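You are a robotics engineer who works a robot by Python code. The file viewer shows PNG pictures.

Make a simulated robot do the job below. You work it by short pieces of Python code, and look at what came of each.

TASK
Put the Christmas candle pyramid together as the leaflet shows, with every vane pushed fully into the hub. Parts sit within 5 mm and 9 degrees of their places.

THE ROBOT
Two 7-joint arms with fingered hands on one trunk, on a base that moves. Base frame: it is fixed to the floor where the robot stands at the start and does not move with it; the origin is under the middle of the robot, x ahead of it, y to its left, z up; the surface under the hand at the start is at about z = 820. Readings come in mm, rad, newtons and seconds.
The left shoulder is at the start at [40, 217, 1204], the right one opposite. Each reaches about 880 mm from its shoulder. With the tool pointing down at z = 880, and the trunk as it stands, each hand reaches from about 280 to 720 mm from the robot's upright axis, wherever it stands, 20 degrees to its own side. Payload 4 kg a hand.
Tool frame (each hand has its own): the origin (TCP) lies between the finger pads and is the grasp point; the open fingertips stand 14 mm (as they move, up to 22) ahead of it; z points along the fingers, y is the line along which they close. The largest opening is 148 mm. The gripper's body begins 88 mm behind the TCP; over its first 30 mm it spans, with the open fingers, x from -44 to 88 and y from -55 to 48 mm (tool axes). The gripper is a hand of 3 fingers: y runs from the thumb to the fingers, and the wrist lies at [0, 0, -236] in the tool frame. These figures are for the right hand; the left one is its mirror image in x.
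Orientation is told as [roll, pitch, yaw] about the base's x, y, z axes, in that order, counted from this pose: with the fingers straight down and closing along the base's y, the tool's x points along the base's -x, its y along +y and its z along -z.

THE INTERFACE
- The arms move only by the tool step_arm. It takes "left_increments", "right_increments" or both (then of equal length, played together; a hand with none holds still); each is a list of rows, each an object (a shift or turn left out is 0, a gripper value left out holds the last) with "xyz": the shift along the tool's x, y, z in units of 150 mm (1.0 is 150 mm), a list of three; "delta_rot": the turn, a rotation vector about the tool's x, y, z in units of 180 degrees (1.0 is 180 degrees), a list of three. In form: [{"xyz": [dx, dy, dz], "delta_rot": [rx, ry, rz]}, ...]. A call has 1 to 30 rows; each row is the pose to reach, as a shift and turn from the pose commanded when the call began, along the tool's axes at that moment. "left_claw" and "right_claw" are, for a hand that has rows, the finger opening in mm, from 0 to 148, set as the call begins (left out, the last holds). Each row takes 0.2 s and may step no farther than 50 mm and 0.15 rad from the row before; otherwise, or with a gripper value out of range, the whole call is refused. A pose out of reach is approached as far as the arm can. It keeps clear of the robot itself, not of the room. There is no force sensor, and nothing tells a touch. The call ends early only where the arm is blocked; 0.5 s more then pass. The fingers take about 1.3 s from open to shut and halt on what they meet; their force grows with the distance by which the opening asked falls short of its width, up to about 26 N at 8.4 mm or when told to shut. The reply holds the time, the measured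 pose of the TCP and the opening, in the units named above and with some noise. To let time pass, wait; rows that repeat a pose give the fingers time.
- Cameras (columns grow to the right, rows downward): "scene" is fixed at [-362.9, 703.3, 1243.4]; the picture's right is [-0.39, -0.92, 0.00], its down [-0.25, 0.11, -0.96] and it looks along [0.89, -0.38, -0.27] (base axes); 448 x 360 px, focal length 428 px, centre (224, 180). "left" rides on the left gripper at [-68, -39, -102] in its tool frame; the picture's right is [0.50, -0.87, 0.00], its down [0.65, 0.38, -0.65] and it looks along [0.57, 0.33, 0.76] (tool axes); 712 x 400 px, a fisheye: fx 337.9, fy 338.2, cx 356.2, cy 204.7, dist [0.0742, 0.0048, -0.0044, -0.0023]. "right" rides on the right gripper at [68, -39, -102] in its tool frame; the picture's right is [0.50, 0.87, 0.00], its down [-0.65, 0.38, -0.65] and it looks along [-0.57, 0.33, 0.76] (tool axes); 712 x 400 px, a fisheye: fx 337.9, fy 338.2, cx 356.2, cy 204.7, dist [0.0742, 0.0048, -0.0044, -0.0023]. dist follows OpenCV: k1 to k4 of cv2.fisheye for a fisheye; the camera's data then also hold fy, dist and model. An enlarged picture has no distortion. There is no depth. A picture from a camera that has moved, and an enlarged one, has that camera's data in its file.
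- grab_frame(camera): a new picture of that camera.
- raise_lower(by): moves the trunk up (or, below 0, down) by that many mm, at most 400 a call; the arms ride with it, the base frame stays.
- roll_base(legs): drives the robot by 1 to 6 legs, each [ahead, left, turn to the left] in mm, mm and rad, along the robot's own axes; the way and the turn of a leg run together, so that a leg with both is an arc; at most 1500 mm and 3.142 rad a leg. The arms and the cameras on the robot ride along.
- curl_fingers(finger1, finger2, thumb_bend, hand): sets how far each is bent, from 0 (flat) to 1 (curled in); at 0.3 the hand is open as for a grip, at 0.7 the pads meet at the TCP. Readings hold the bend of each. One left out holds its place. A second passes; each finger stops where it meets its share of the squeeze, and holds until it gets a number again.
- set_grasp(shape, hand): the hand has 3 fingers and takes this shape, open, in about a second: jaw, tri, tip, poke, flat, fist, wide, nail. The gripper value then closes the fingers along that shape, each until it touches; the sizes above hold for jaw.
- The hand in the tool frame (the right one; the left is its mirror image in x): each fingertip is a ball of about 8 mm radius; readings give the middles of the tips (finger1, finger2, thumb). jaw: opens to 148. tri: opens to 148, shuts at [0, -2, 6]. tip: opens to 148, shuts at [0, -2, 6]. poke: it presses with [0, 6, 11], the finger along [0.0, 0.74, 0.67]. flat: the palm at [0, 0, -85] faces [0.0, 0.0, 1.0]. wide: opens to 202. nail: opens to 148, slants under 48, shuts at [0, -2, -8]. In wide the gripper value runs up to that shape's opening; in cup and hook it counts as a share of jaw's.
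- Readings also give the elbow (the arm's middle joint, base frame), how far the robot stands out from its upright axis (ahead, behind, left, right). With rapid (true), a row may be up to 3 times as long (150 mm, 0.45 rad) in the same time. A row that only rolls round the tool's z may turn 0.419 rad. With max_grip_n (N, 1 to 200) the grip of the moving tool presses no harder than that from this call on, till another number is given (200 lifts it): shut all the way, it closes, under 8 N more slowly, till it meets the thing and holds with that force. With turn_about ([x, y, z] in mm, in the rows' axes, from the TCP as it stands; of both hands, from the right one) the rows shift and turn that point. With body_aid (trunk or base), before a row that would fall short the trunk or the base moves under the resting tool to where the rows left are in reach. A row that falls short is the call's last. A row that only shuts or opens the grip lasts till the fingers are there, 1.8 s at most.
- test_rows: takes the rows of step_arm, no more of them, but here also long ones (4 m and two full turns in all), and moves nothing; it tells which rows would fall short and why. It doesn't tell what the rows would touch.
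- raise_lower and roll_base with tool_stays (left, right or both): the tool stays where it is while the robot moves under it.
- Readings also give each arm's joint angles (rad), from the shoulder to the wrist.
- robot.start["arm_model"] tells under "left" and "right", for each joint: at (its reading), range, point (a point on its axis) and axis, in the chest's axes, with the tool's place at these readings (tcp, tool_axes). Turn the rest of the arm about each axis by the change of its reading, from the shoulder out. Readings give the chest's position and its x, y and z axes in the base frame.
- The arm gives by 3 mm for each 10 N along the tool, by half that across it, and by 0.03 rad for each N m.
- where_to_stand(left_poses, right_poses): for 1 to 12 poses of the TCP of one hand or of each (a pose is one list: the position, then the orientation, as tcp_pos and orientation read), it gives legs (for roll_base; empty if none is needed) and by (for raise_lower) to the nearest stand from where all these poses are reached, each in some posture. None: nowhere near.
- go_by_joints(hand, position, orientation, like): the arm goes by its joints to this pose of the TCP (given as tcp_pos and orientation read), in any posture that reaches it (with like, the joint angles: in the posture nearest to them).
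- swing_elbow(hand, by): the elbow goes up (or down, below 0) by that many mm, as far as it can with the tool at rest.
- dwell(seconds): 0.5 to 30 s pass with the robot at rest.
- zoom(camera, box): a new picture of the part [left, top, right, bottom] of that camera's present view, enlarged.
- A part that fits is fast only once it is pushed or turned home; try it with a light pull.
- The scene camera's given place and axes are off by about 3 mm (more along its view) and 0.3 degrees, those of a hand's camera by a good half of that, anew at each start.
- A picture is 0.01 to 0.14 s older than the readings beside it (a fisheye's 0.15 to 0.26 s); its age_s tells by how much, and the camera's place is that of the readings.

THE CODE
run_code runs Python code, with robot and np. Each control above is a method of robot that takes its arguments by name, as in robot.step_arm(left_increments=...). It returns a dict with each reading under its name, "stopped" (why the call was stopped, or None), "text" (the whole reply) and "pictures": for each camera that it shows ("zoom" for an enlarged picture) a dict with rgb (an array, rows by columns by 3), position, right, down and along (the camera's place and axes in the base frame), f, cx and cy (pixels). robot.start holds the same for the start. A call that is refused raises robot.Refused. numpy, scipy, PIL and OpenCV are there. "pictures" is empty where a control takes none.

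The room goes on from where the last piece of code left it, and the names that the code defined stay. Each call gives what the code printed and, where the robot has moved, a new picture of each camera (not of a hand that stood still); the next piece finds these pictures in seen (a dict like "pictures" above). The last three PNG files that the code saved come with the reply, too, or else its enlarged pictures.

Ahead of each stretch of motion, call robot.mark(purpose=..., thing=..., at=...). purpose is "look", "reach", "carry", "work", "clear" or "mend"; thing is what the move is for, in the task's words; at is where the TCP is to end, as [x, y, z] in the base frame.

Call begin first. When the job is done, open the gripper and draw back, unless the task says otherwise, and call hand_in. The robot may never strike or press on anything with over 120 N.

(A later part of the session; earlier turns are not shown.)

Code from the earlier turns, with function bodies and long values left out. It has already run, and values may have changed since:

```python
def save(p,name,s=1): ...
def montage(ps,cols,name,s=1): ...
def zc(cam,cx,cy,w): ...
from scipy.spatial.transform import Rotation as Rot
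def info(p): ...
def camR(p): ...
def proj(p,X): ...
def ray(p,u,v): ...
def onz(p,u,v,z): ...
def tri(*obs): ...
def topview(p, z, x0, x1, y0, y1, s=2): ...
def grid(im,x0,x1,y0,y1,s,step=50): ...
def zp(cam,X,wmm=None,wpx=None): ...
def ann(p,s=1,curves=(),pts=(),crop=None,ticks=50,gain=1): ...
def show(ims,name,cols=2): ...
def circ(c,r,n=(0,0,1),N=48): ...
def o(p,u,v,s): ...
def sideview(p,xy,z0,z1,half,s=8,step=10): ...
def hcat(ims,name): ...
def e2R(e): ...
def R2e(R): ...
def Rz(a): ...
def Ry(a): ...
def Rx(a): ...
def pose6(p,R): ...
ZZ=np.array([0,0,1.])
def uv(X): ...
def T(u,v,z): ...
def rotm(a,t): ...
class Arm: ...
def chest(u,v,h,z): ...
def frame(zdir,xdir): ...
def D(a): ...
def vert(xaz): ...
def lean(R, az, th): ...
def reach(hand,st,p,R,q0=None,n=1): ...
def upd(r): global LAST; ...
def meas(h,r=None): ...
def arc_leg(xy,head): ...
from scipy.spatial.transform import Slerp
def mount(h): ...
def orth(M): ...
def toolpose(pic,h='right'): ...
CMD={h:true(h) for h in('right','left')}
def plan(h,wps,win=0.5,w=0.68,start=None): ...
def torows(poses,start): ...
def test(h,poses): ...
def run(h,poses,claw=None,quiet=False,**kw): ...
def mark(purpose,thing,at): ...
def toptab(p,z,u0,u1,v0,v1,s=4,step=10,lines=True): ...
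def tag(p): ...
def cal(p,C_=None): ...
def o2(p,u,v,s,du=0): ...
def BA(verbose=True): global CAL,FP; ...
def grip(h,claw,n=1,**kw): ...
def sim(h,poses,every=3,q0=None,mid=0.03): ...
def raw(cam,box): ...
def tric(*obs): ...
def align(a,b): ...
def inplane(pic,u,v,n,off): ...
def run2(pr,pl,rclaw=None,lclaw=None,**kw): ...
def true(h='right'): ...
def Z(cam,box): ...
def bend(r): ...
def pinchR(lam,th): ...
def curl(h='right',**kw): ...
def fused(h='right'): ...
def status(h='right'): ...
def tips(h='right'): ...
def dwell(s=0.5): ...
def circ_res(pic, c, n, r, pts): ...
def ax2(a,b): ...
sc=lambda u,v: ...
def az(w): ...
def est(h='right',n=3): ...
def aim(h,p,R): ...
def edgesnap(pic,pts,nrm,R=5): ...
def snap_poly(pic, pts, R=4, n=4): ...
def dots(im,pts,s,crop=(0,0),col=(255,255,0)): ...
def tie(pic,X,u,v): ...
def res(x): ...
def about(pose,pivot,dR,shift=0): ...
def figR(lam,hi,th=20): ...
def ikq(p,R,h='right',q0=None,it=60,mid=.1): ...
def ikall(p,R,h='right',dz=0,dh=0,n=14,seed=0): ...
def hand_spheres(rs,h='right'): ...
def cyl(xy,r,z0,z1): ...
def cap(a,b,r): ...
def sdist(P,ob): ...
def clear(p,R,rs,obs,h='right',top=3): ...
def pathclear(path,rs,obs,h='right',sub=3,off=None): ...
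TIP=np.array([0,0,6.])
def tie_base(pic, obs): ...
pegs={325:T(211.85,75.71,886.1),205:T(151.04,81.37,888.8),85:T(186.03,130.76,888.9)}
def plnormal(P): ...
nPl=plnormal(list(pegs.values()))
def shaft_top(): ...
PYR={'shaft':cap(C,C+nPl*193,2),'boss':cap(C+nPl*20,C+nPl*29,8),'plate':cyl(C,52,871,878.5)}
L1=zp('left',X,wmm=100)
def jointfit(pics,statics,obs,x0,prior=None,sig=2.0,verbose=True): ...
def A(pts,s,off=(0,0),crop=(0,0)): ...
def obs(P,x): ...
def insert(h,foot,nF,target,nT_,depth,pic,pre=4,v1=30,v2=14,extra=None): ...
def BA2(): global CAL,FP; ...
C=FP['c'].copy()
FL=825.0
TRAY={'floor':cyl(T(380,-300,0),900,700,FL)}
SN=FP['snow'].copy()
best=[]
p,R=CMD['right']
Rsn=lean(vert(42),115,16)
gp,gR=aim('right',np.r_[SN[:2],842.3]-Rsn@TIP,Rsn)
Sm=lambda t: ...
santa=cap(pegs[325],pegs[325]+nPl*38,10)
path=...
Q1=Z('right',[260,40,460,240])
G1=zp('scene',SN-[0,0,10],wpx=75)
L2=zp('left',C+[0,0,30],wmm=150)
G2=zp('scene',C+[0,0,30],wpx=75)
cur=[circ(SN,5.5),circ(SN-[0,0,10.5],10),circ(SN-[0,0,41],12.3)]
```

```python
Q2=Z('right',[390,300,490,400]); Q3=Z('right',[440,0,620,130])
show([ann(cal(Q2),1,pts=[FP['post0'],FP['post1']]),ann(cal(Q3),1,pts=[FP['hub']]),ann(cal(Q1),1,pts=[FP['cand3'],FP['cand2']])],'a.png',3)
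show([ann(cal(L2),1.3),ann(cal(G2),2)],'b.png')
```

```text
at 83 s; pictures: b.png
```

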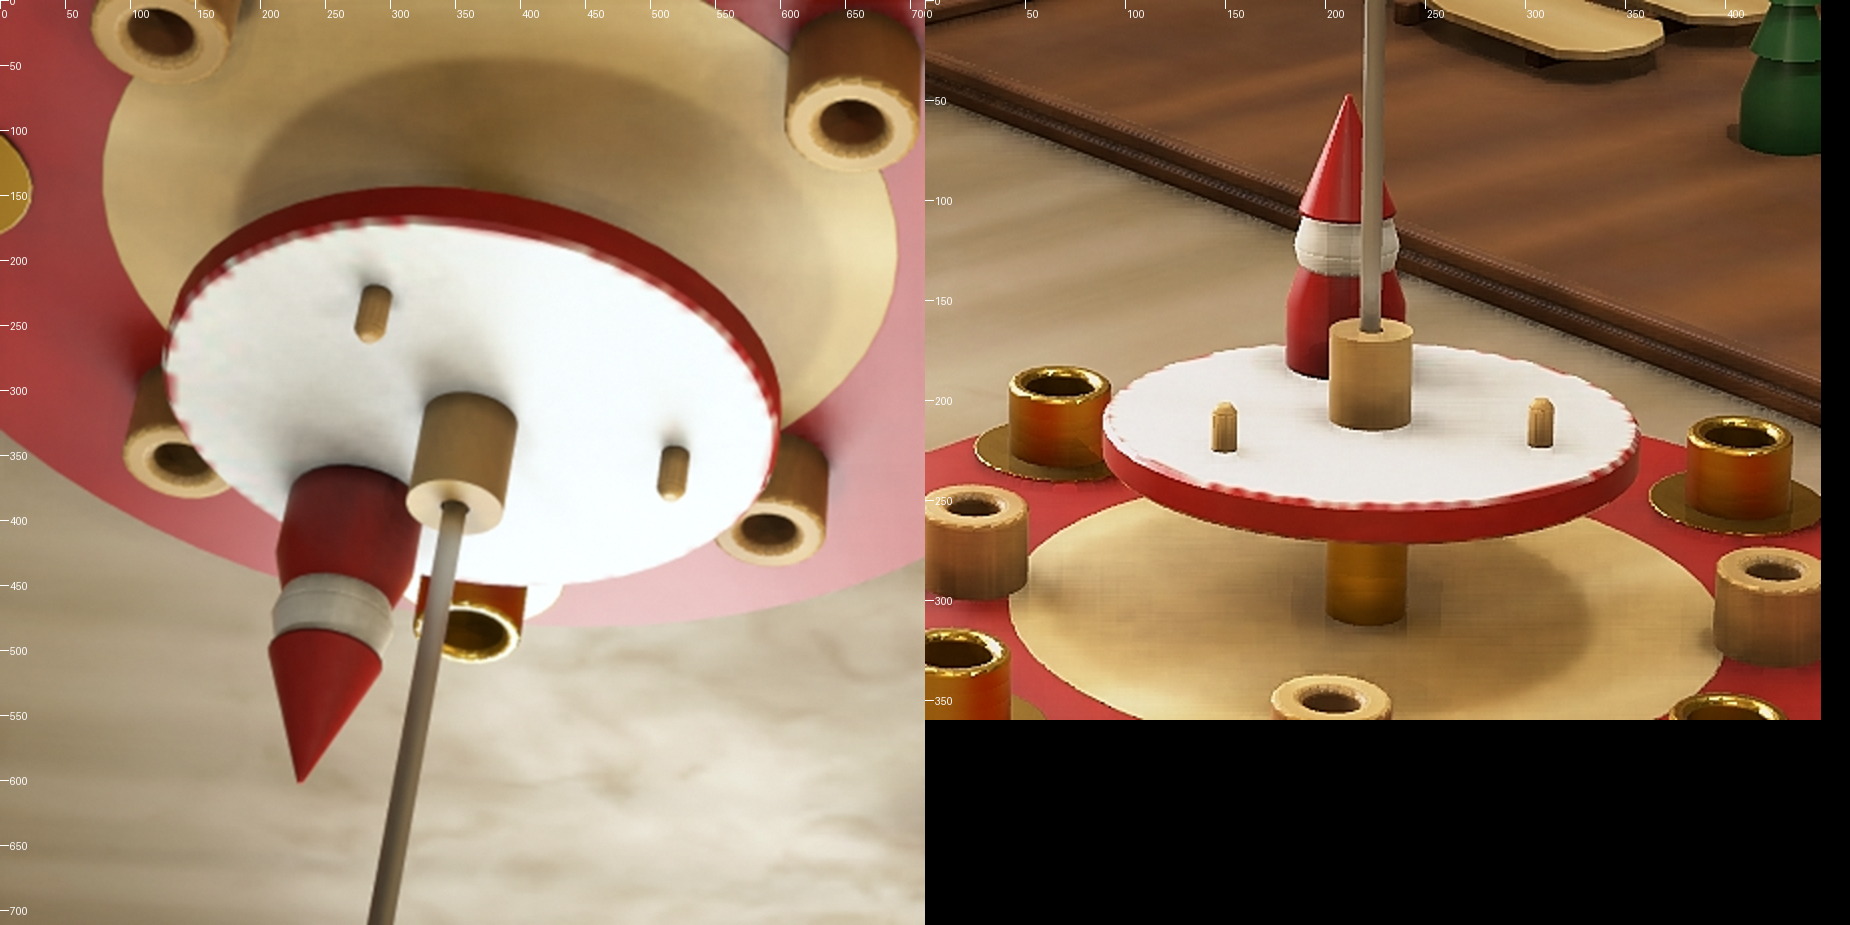

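```python
show([ann(cal(Q2),.9,pts=[FP['post0'],FP['post1']]),ann(cal(Q3),.9,pts=[FP['hub']]),ann(cal(Q1),.9,pts=[FP['cand3'],FP['cand2']])],'a.png',3)
```

```text
at 83 s; pictures: a.png
```

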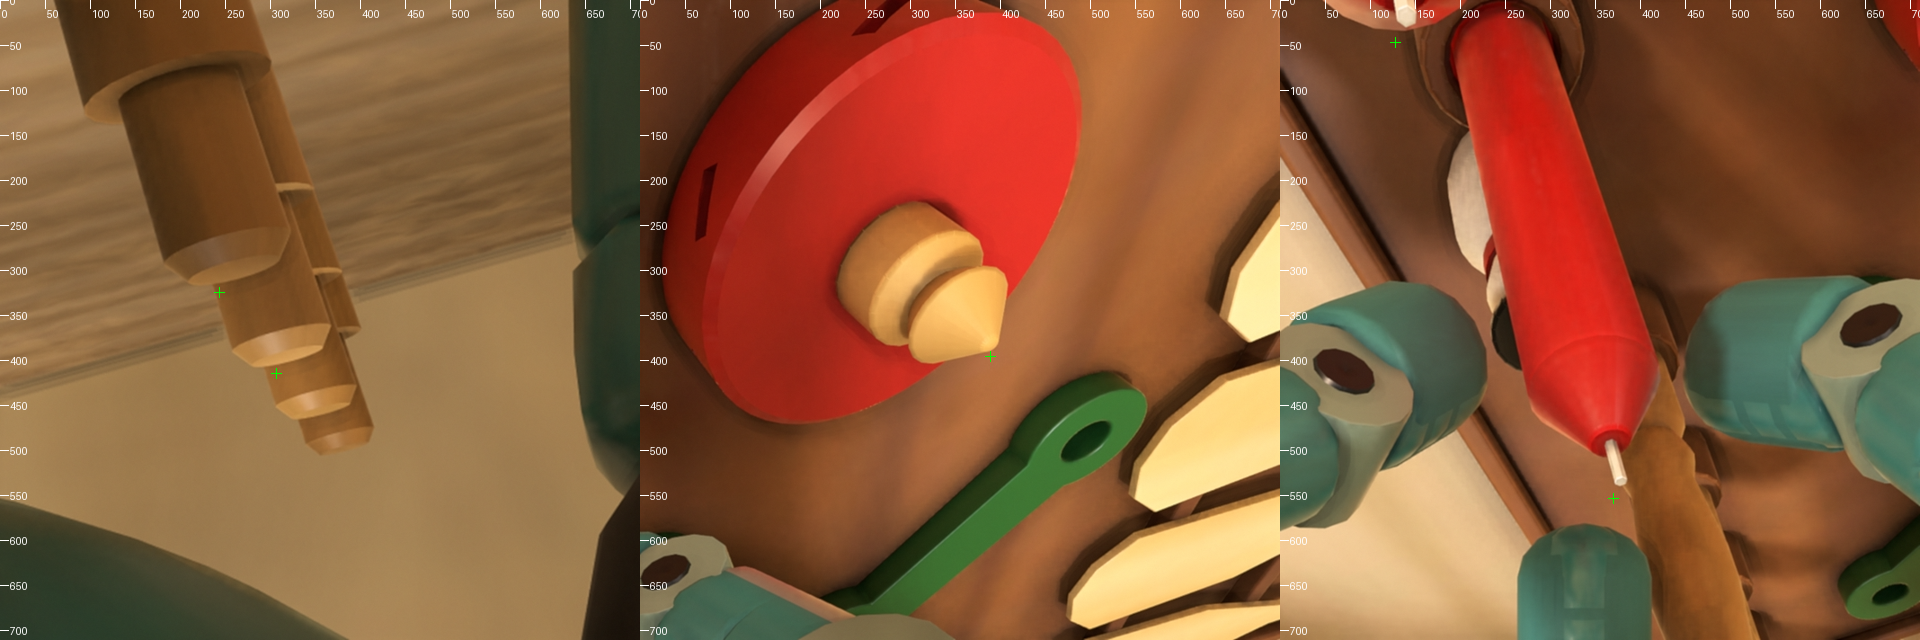

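```python
def locate(obs,sig=1.0):
    # camera shift (3 dof) from landmarks: obs = [(pic,X,u,v)]
    A_=np.eye(3)/sig**2*0.04; b=np.zeros(3)
    for pic,X,u,v in obs:
        o_,d=ray(cal(pic),u,v); M=np.eye(3)-np.outer(d,d); A_+=M; b+=M@(X-o_)
    t=np.linalg.solve(A_,b)
    print('shift',t,'res',[np.linalg.norm((np.eye(3)-np.outer(ray(cal(p),u,v)[1],ray(cal(p),u,v)[1]))@(X-ray(cal(p),u,v)[0]-t)).round(2) for p,X,u,v in obs]); return t
t=locate([(Q1,FP['cand3'],455/1.2,641/1.2),(Q1,FP['cand2'],168/1.2,22/1.2),(Q2,FP['post0'],231/.9,272/.9),(Q3,FP['hub'],(991-640)/.9,349/.9)])
pt,Rt=toolpose(Q1); pt=pt+t; print('err',pt-CMD['right'][0])
sh=np.r_[SN[:2],842.0]-(pt+Rt@TIP); print(sh)
p,R=CMD['right']
run('right',plan('right',[(p+[sh[0],sh[1],-12],R,60),(p+sh+[0,0,10],R,70),(p+sh,R,35)],win=.4))
G0=zp('scene',SN-[0,0,25],wpx=75)
r=grip('right',0); print(r['right_fingertips'])
Q1=Z('right',[270,90,440,260]); G1=zp('scene',SN-[0,0,25],wpx=75)
show([ann(G0,4,crop=(134,90,314,270)),ann(G1,4,crop=(134,90,314,270)),ann(Q1,1)],'a.png')
```

```text
shift [-0.95 -0.59  1.27] res [np.float64(0.2), np.float64(0.17), np.float64(0.32), np.float64(0.33)]
err [-0.93 -0.74  1.25]
[ -0.46  -0.89 -51.61]
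t=84.8 right uv=[ 224.75 -305.98] z=847.3 err=[-1.18 -1.32  0.82] rot=[ 0.11  0.06 -0.07] w=31.1 bend=[0.62, 0.61, 0.62] q=[1.808, 1.447, -2.405, 2.393, -2.597, 1.717, -0.988] elbow=[ 227. -497.],1199.6 chest=1205.4 stopped=None
t=86.7 right uv=[ 224.69 -306.13] z=847.0 err=[-1.2  -1.48  0.53] rot=[ 0.08  0.09 -0.08] w=20.5 bend=[0.65, 0.65, 0.65] q=[1.808, 1.447, -2.407, 2.393, -2.597, 1.716, -0.988] elbow=[ 227. -497.],1199.6 chest=1205.4 stopped=None
[[16.3, 9.1, 4.4], [-15.0, 7.6, 6.0], [0.7, -16.5, 6.2]]
at 87 s; pictures: scene, right, a.png
```

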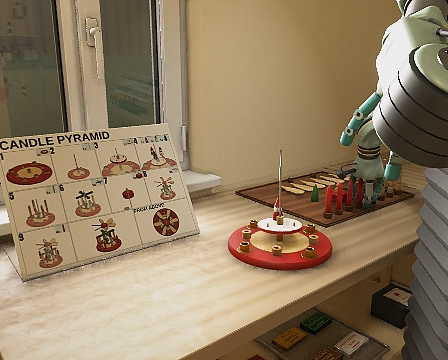

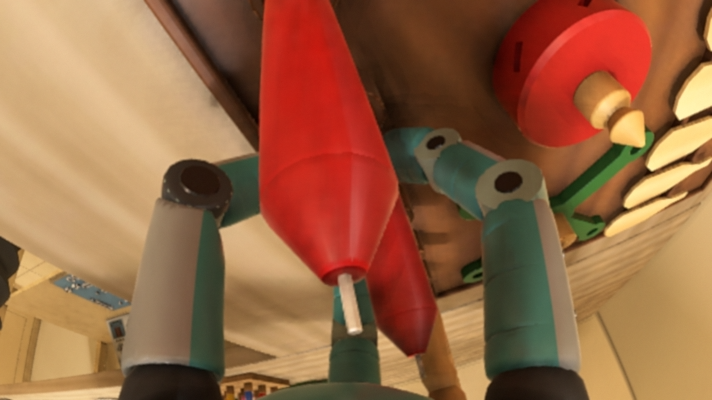

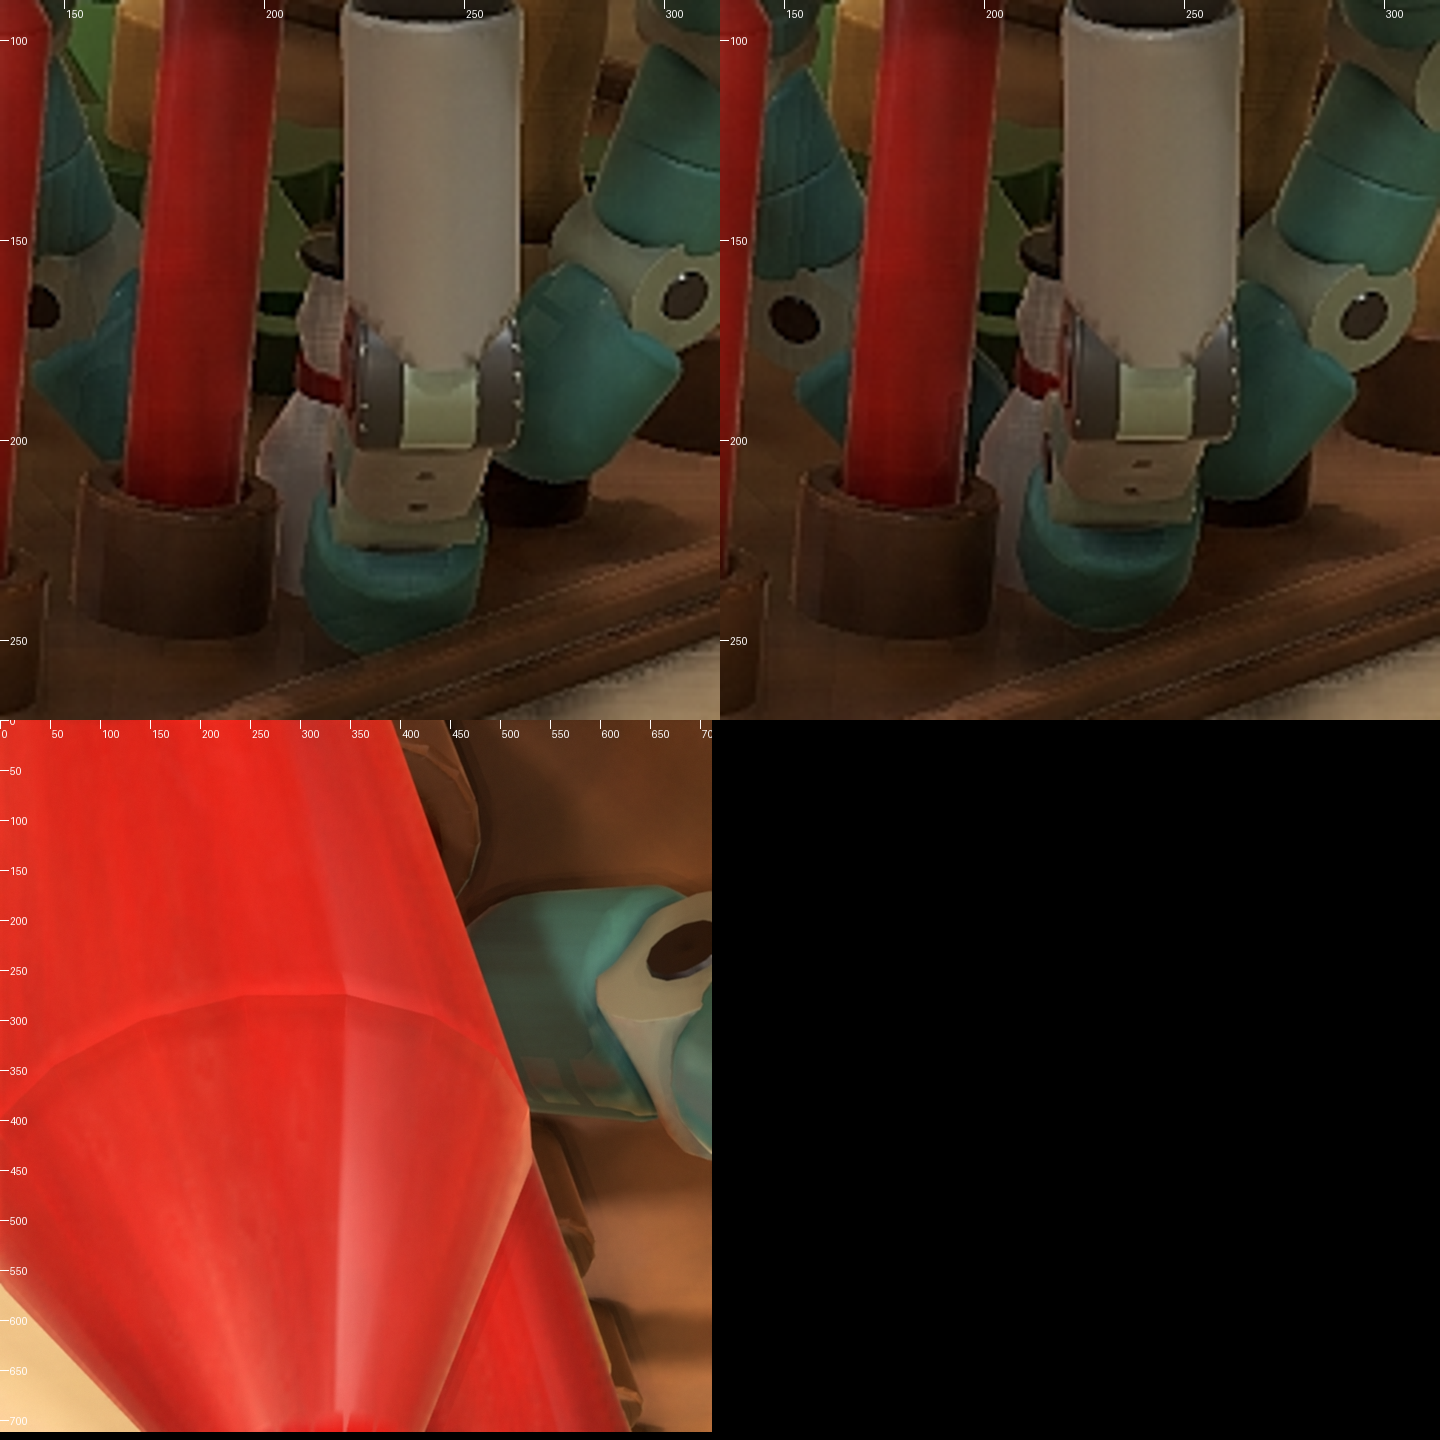

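```python
def fitplate(L,G,st,arcL,arcG):
    def obs(P,x):
        c=x[:3]; n=ax2(*x[3:5]); r=circ_res(P[0],c,n,51.5,arcL)+[2*e for e in circ_res(P[1],c,n,51.5,arcG)]
        for i,u,v in st['boss']: r+=list(3*(proj(P[i],c+n*25.5)[0]-[u,v]))
        return r
    P,X,x=jointfit([L,G],st,obs,np.r_[C+[0,0,11],0,0]); n=ax2(*x[3:5])
    sh=-(P[1]['position']-cal(G)['position'])
    print('tilt',np.degrees(np.arccos(n[2])).round(1),'az',az(n).round(0),'und',uv(x[:3]+sh),(x[:3]+sh)[2].round(1))
    return {k:v+sh for k,v in X.items()},n,x[:3]+sh
g=lambda u,v:((u-925)/2,v/2); l=lambda u,v:(u/1.3,v/1.3)
st={'boss':[(0,*l(455,507)),(1,*g(1371,329))],'p205':[(0,*l(370,337)),(1,*g(1541,400))],'p85':[(0,*l(671,495)),(1,*g(1224,404))],'santa':[(0,*l(301,782)),(1,*g(1349,95))]}
arcL=snap_poly(L2,[l(*q) for q in [(190,282),(240,230),(320,196),(420,186),(520,200),(620,232),(700,280),(760,345)]],3,2)
arcG=snap_poly(G2,[g(*q) for q in [(1112,468),(1160,505),(1250,532),(1370,544),(1480,539),(1570,519),(1630,480)]],2,2)
XP,nPl,und=fitplate(L2,G2,st,arcL,arcG)
for k,v in XP.items(): d=v-und; print(k,uv(v),v[2].round(1),'h',(d@nPl).round(1),'r',np.linalg.norm(d-nPl*(d@nPl)).round(1),az(d).round(1))
PYR={'shaft':cap(C,C+align(ZZ,nPl)@ZZ*193*0+ax2(*(nPl[:2]*.65))*194,2),'boss':cap(und+nPl*10,und+nPl*18,8),'plate':cap(und,und+nPl,1),'santa':cap(XP['santa']-nPl*45,XP['santa']-nPl*15,11)}
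pt,Rt=fused(); aT=Rt.T@ZZ; bT=TIP-aT*17.0
Rq=align(ZZ,nPl)@Rz(90)@Rt
print('final',clear(XP['p205']-nPl*9-Rq@bT,Rq,18,PYR),'open',clear(XP['p205']-nPl*9-Rq@bT,Rq,25,PYR))
hp,hR=aim('right',XP['p205']+nPl*14-Rq@bT,Rq)
p,R=CMD['right']; Sm=Slerp([0,1],Rot.from_matrix([R,hR])); sm=lambda t:Sm(t).as_matrix()
path=plan('right',[(p+[0,0,15],R,50),(p+[0,0,125],R,130),(T(205,-180,985),sm(.3),200),(hp+D(225)*75+[0,0,40],sm(.95),200),(hp+D(215)*20+[0,0,6],hR,110),(hp,hR,60)])
print(len(path),pathclear(path,18,{**PYR,**TRAY})); sim('right',path,5); test('right',path)
```

```text
rms 0.69 max 2.0 shifts [-1.91  1.19  0.77  1.91 -1.19 -0.77]
tilt 3.5 az 341.0 und [180.85  97.87] 870.9
boss [182.14  97.47] 896.5 h 25.7 r 0.2 342.5
p205 [149.38  84.13] 888.8 h 16.3 r 35.1 203.6
p85 [185.76 132.62] 888.1 h 16.8 r 35.3 81.9
santa [212.45  75.53] 932.4 h 63.6 r 35.1 324.7
final [(10.1, 'boss', 'f2t'), (13.4, 'shaft', 'body'), (15.6, 'santa', 'f2m')] open [(9.3, 'boss', 'f2t'), (11.6, 'santa', 'f2m'), (12.5, 'shaft', 'f2t')]
24 [(3.4, 'floor', 'tht', 0), (3.5, 'ccup3', 'tht', 0), (5.3, 'cand3', 'f1p', 0), (5.7, 'cand1', 'cam', 0), (6.3, 'wick1', 'cam', 0)]
0 [ 226. -305.] 849.0 [ 1.77  1.43 -2.36  2.37 -2.58  1.72 -1.  ] e 0.0 elb [ 232. -493.] 1199.0 wr [ 198. -246.] 1075.0
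5 [ 226. -304.] 945.0 [ 1.91  1.54 -2.08  2.47 -2.52  2.15 -1.33] e 0.0 elb [ 212. -522.] 1205.0 wr [ 198. -245.] 1172.0
10 [ 197. -167.] 983.0 [ 1.87  1.08 -1.91  2.48 -2.33  2.03 -1.34] e 7.1 elb [ 279. -376.] 1254.0 wr [ 149. -132.] 1211.0
15 [127. -26.] 971.0 [ 1.79  0.64 -1.87  2.41 -2.31  1.82 -1.52] e 0.0 elb [ 277. -215.] 1265.0 wr [ 72. -37.] 1199.0
20 [134.  70.] 934.0 [ 1.73  0.49 -1.92  2.12 -2.31  1.58 -1.86] e 0.0 elb [ 263. -162.] 1248.0 wr [88. 38.] 1163.0
23 [151.  84.] 925.0 [ 1.72  0.49 -1.94  2.04 -2.29  1.53 -1.92] e 0.0 elb [ 263. -161.] 1244.0 wr [105.  52.] 1154.0
24 rows: every row is in reach
right fingertips at the last pose, as now bent (base frame): [[412.0, 210.0, 924.0], [437.0, 192.0, 923.0], [411.0, 180.0, 917.0]]
at 87 s; pictures: scene
```

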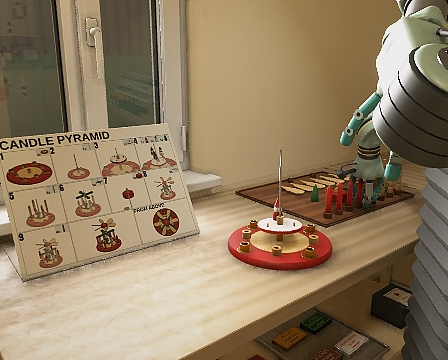

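```python
path=plan('right',[(p+[0,0,15],R,50),(p+[0,0,120],R,130),(T(240,-170,980),sm(.25),200),(hp+D(255)*80+[0,0,35],sm(.9),200),(hp+D(235)*20+[0,0,6],hR,110),(hp,hR,60)])
print(len(path),pathclear(path,18,{**PYR,**TRAY})); r=test('right',path)
def look3(X,wl=100,box=[270,80,450,260],pts=(),curves=(),gcrop=(124,50,324,270)):
    global Q1,L1,G1
    true('left'); Q1=Z('right',box); L1=zp('left',X,wmm=wl); G1=zp('scene',X,wpx=75)
    show([ann(cal(Q1),1.3,pts=pts,curves=curves),ann(cal(L1),1.3,pts=pts,curves=curves)],'a.png'); ann(cal(G1),5,pts=pts,curves=curves,crop=gcrop).save('b.png')
if 'every row' in r['text']:
    mark('carry','snowman figure',hp-[0,0,23])
    r=run('right',path); print(r['right_fingertips'])
    look3(XP['p205']+[0,0,25],pts=[XP['p205']])
```

```text
24 [(3.4, 'floor', 'tht', 0), (3.5, 'ccup3', 'tht', 0), (5.3, 'cand3', 'f1p', 0), (5.7, 'cand1', 'cam', 0), (6.3, 'wick1', 'cam', 0)]
24 rows: every row is in reach
right fingertips at the last pose, as now bent (base frame): [[412.0, 210.0, 924.0], [437.0, 192.0, 923.0], [411.0, 180.0, 917.0]]
t=92.6 right uv=[149.77  82.51] z=927.1 err=[-1.15 -1.62  1.9 ] rot=[ 0.13  0.12 -0.2 ] w=20.2 bend=[0.65, 0.65, 0.65] q=[1.689, 0.51, -1.888, 2.08, -2.332, 1.602, -1.927] elbow=[ 267. -165.],1235.6 chest=1204.5 stopped=None
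[[16.3, 9.1, 4.4], [-15.0, 7.6, 6.0], [0.7, -16.5, 6.2]]
at 93 s; pictures: scene, right, a.png, b.png
```

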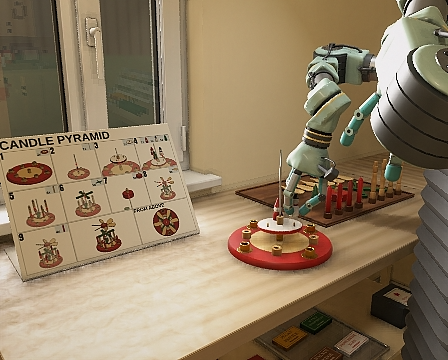

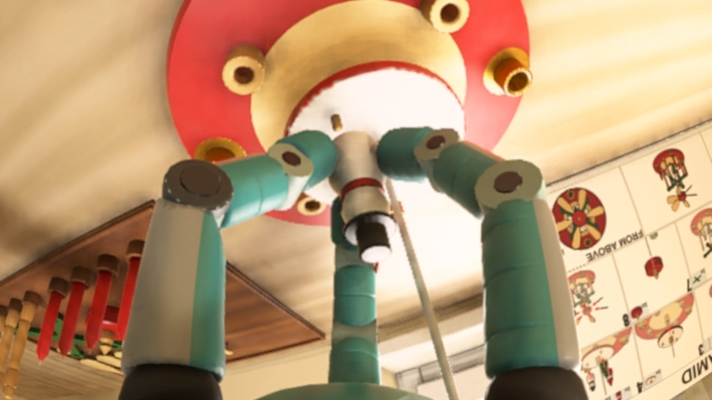

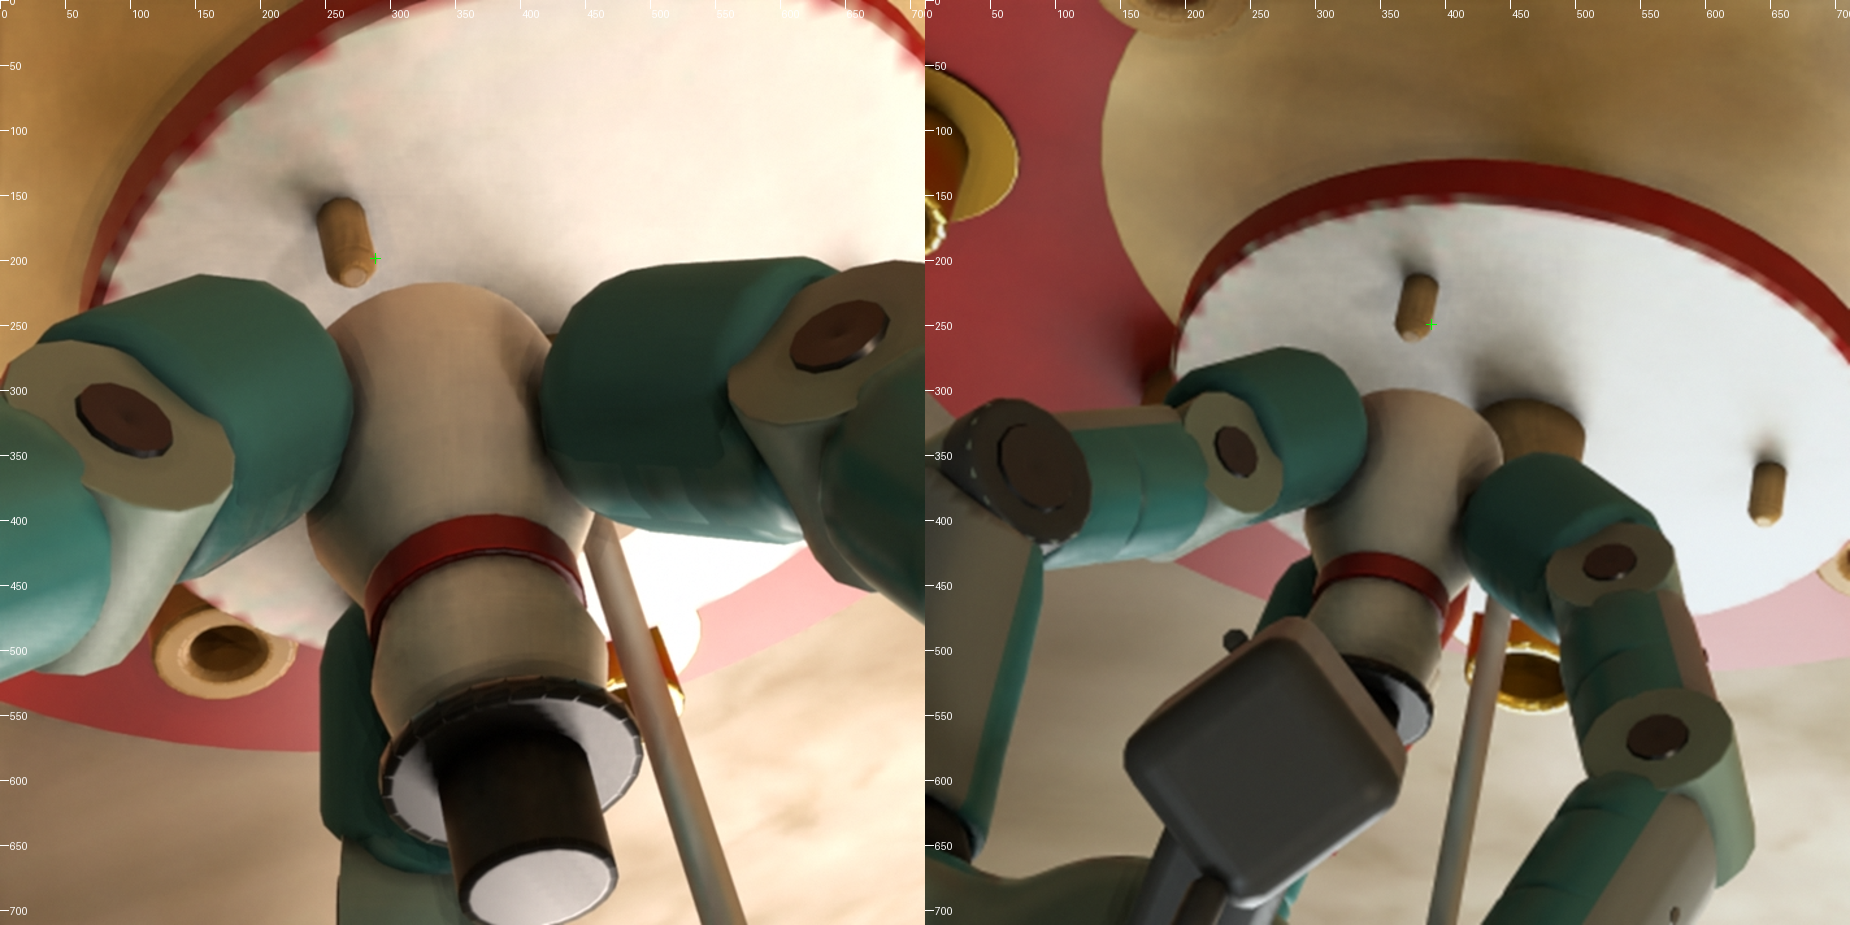

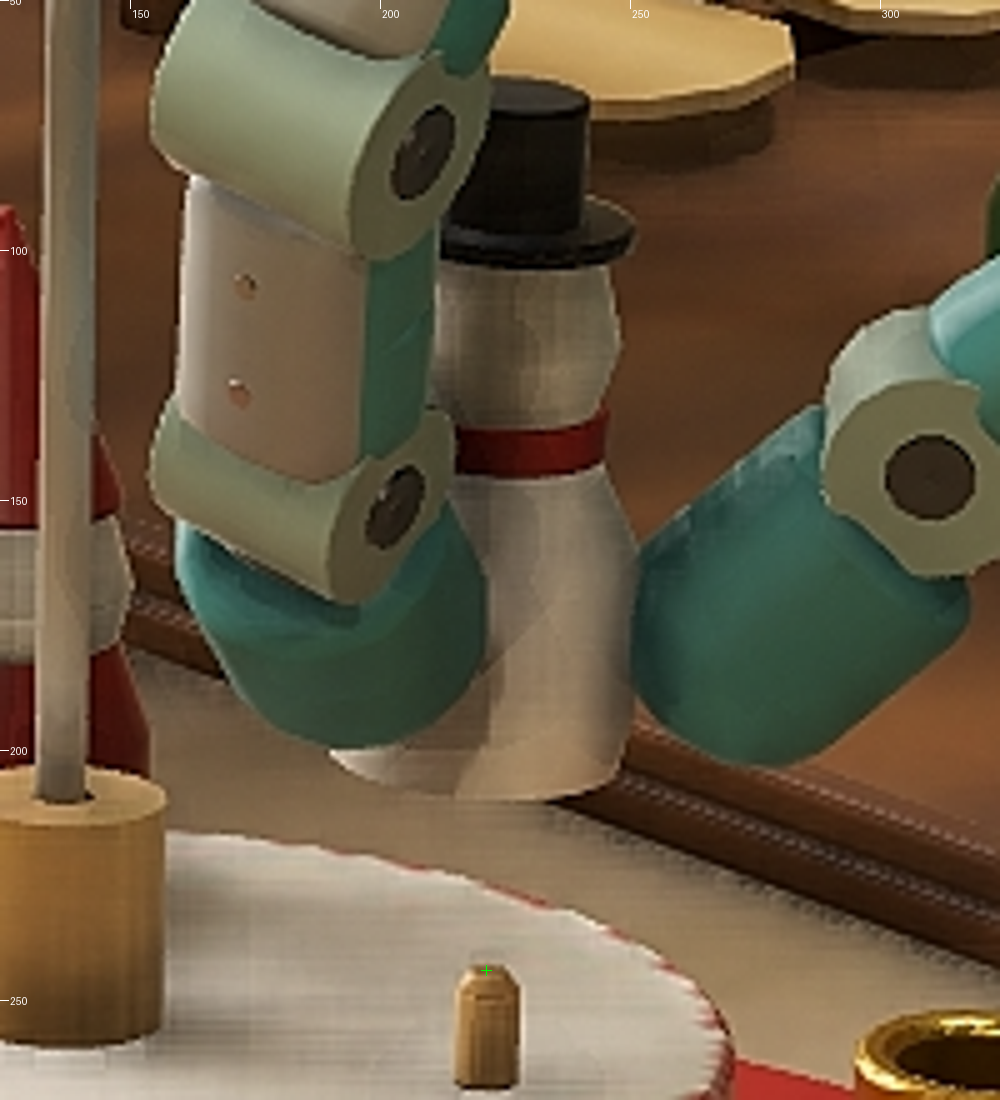

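```python
q=lambda *P_:A(P_,1.3); l=lambda *P_:A(P_,1.3,(925,0)); g=lambda *P_:A(P_,5,crop=(124,50))
def figfit(st,aQ,aL,aG,tops,H,r0,x0):
    def obs(P,x):
        c=x[:3];n=ax2(*x[3:5]); r=[]
        for i,a,w in((0,aQ,1),(1,aL,1),(2,aG,2)):
            if len(a): r+=[w*e for e in circ_res(P[i],c,n,x[5],a)]
        for i,pp_ in tops: r+=list((3 if i==2 else 2)*(proj(P[i],c+n*x[6])[0]-pp_))
        return r+[(x[5]-r0)/.4,(x[6]-H)/.5]
    P,X,x=jointfit([Q1,L1,G1],st,obs,np.r_[x0,nPl[:2],r0,H])
    d=x[:3]-X['peg']; nF=ax2(*x[3:5]); print(x,'lat',d-nPl*(d@nPl),'gap',(d@nPl).round(1),'tilt',np.degrees(np.cross(nF,nPl)))
    return P,X,x,nF
aQ=snap_poly(Q1,q((335,322),(365,298),(400,286),(440,282),(480,288),(515,305),(540,333)),3,2)
aL=snap_poly(L1,l((1368,395),(1395,389),(1430,392),(1465,405),(1486,423)),3,2)
aG=snap_poly(G1,g((345,766),(380,784),(440,796),(500,800),(560,797),(605,785)),1.5,2)
st={'peg':[(0,*q((355,276))[0]),(1,*l((1411,337))[0]),(2,*g((487,968))[0])]}
P,X,x,nF=figfit(st,aQ,aL,aG,[(0,q((541,888))[0]),(2,g((522,97))[0])],53.4,11.3,XP['p205']+nPl*14)
```

```text
rms 0.72 max 3.0 shifts [ 1.37 -0.35 -0.06 -1.   -0.34 -0.1  -0.3   0.7   0.17]
[421.9  194.7  905.74  -0.01  -0.04  11.21  52.2 ] lat [-2.03  3.57  0.14] gap 18.5 tilt [-1.85  4.15  0.13]
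at 93 s; pictures: none, as the robot has not moved
```

```python
def insert(h,foot,nF,target,nT_,depth,pic,pre=4,v1=30,v2=14,frac=1.0):
    pt,Rt=toolpose(pic['raw'],h); pt=pt+pic['position']-cal(pic['raw'])['position']; p,R=CMD[h]
    d=foot-target; gap=d@nT_; lat=d-nT_*gap; pv=p+(foot-pt)
    dR=Rot.from_rotvec(Rot.from_matrix(align(nF,nT_)).as_rotvec()*frac).as_matrix()
    p1,R1=about((p,R),pv,dR,-lat)
    w=[(p1-nT_*(gap-pre-3),R1,v1,.25),(p1-nT_*(gap-pre),R1,v1*.5),(p1-nT_*(gap+depth),R1,v2)] if gap>pre+4 else [(p1,R1,8,.15),(p1-nT_*(gap+depth),R1,v2)]
    return plan(h,w,win=.35)
P[0]['raw']=Q1
path=insert('right',x[:3],nF,X['peg'],nPl,9.6,P[0],frac=.8)
print(pathclear(path,18,PYR))
cur=[circ(x[:3],x[5],nF),circ(x[:3]+nF*x[6],5.5,nF),np.array([X['peg'],X['peg']+nPl*18.5])]
show([ann(P[0],1.1,curves=cur,pts=[x[:3]]),ann(P[2],4,curves=cur,pts=[x[:3]],crop=(124,50,324,270))],'a.png')
```

```text
[(6.1, 'shaft', 'body', 3), (10.5, 'boss', 'f2t', 9), (12.0, 'santa', 'f2m', 9), (24.8, 'plate', 'f2t', 9)]
at 93 s; pictures: a.png
```

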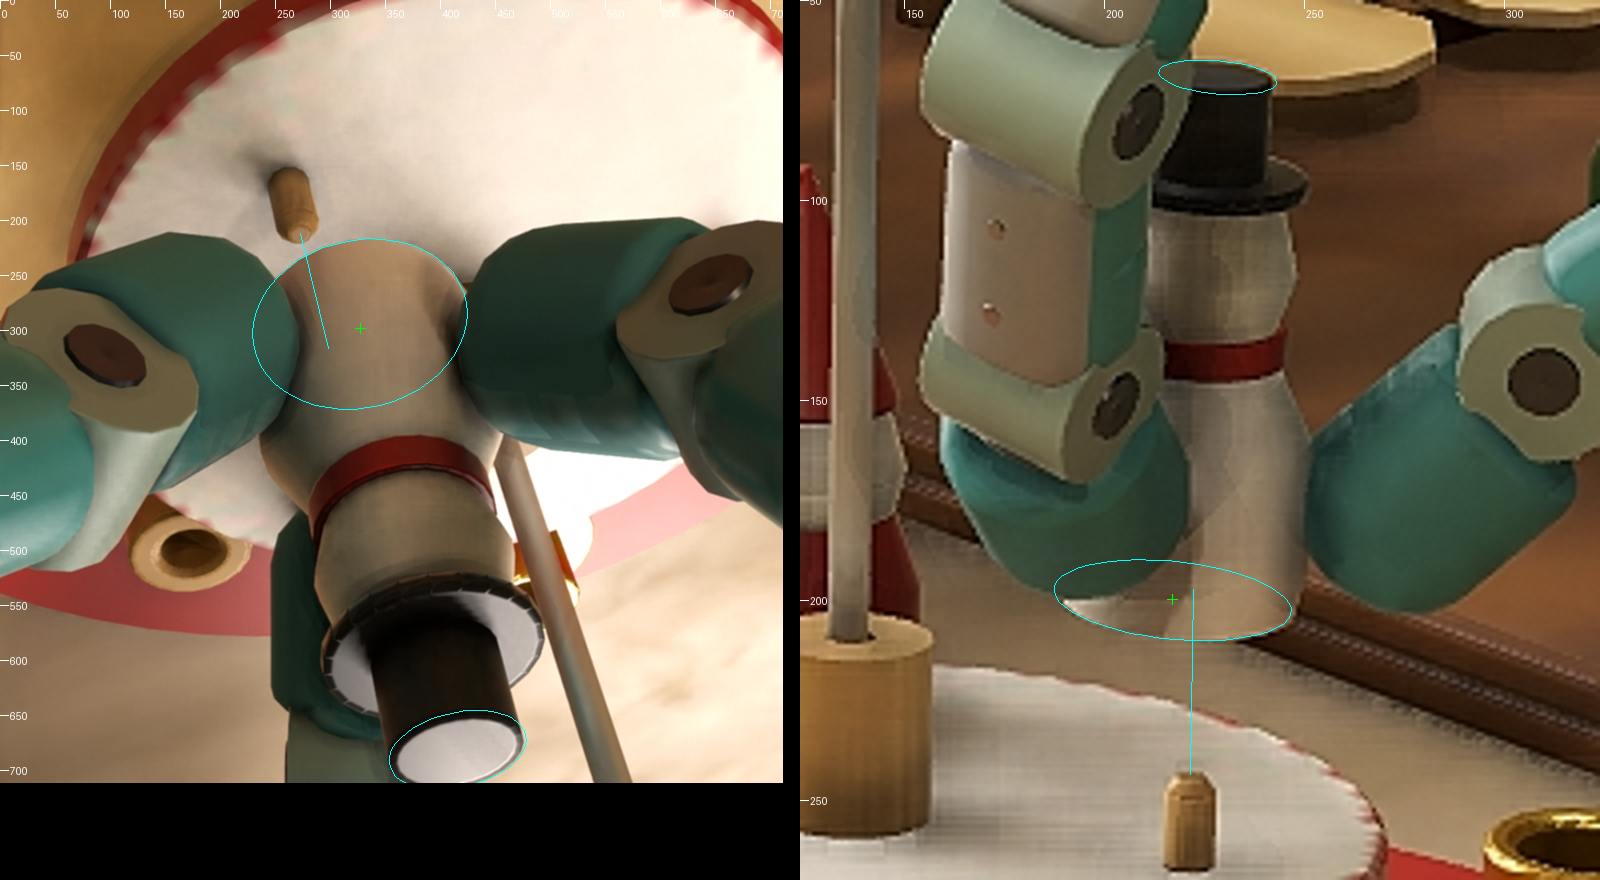

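```python
aG2=np.r_[aG,np.repeat(g((330,750),(622,766)),4,0)]
P,X,x,nF=figfit(st,aQ,aL,aG2,[(0,q((541,888))[0]),(2,g((521,97))[0])],53.0,11.3,XP['p205']+nPl*14)
cur=[circ(x[:3],x[5],nF),circ(x[:3]+nF*x[6],5.3,nF),circ(x[:3]+nF*12.5,12.2,nF),np.array([X['peg'],X['peg']+nPl*18.5])]
show([ann(P[0],1.1,curves=cur,pts=[x[:3]]),ann(P[2],4,curves=cur,pts=[x[:3]],crop=(124,50,324,270))],'a.png')
```

```text
rms 0.91 max 4.8 shifts [ 1.12 -0.56  0.23 -1.02 -0.51 -0.2  -0.08  1.13 -0.03]
[421.93 194.52 905.33   0.01  -0.03  11.14  52.08] lat [-2.35  3.54  0.16] gap 18.5 tilt [-1.7   2.98  0.12]
at 93 s; pictures: a.png
```

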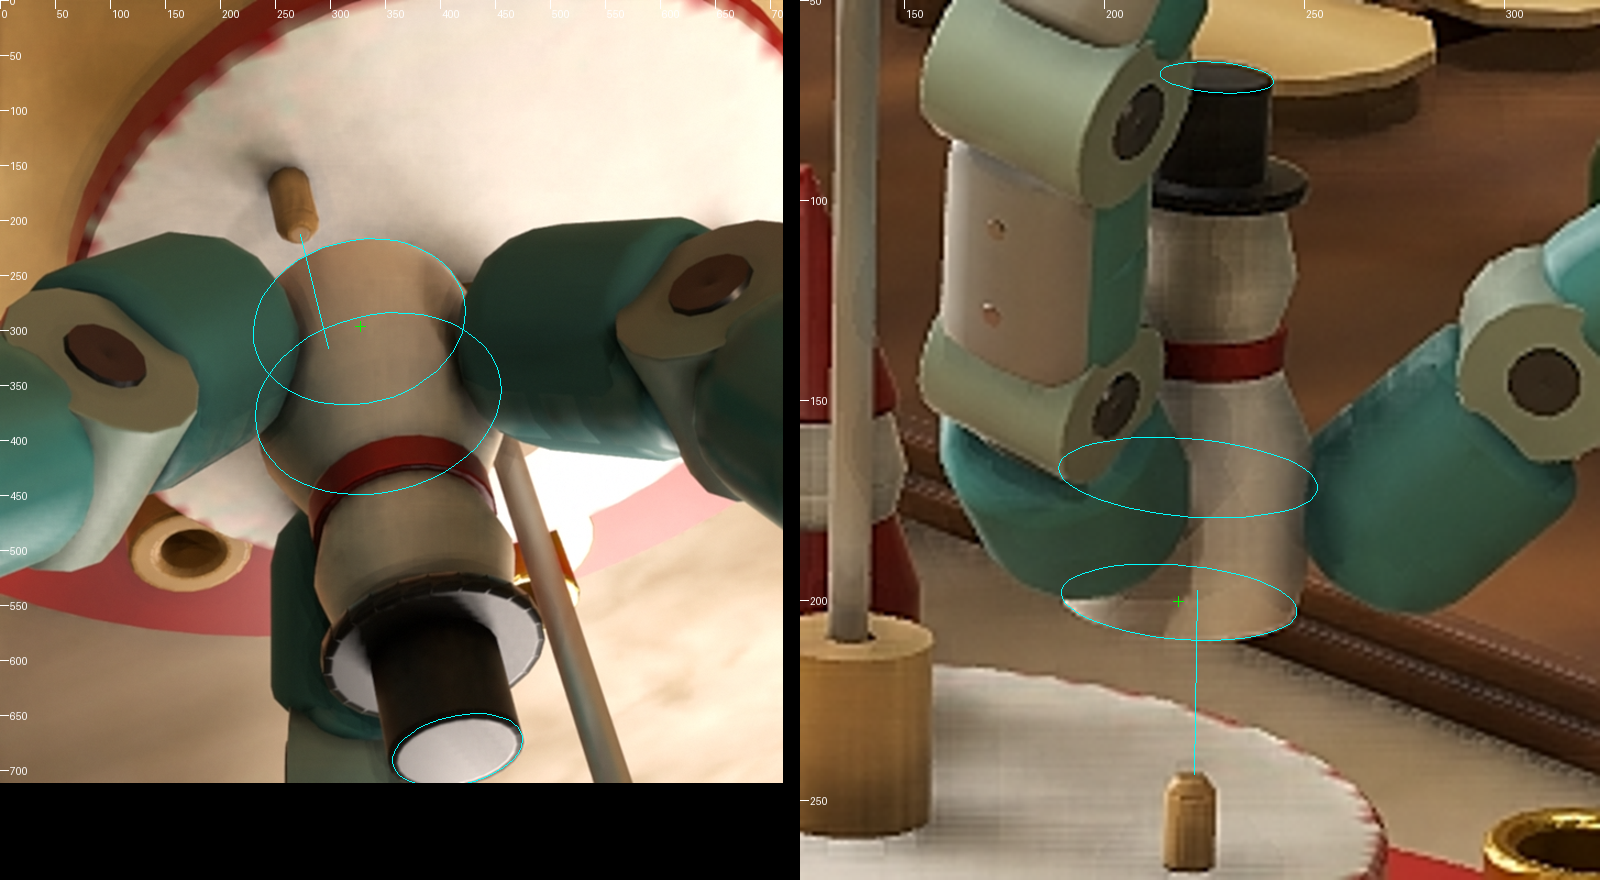

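```python
P[0]['raw']=Q1
path=insert('right',x[:3]+D(225)*0.25,nF,X['peg'],nPl,9.8,P[0],frac=.85)
r=run('right',path); print(r['right_fingertips'])
look3(XP['p205']+[0,0,10])
```

```text
t=95.1 right uv=[151.19  80.07] z=898.9 err=[-0.89 -0.99  2.03] rot=[ 0.15 -0.14 -0.32] w=20.2 bend=[0.65, 0.65, 0.65] q=[1.627, 0.525, -1.897, 2.039, -2.325, 1.546, -1.95] elbow=[ 270. -171.],1215.4 chest=1204.5 stopped=None
[[15.0, 8.8, 5.1], [-14.1, 8.8, 6.2], [0.2, -16.1, 6.0]]
at 95 s; pictures: scene, right, a.png, b.png
```

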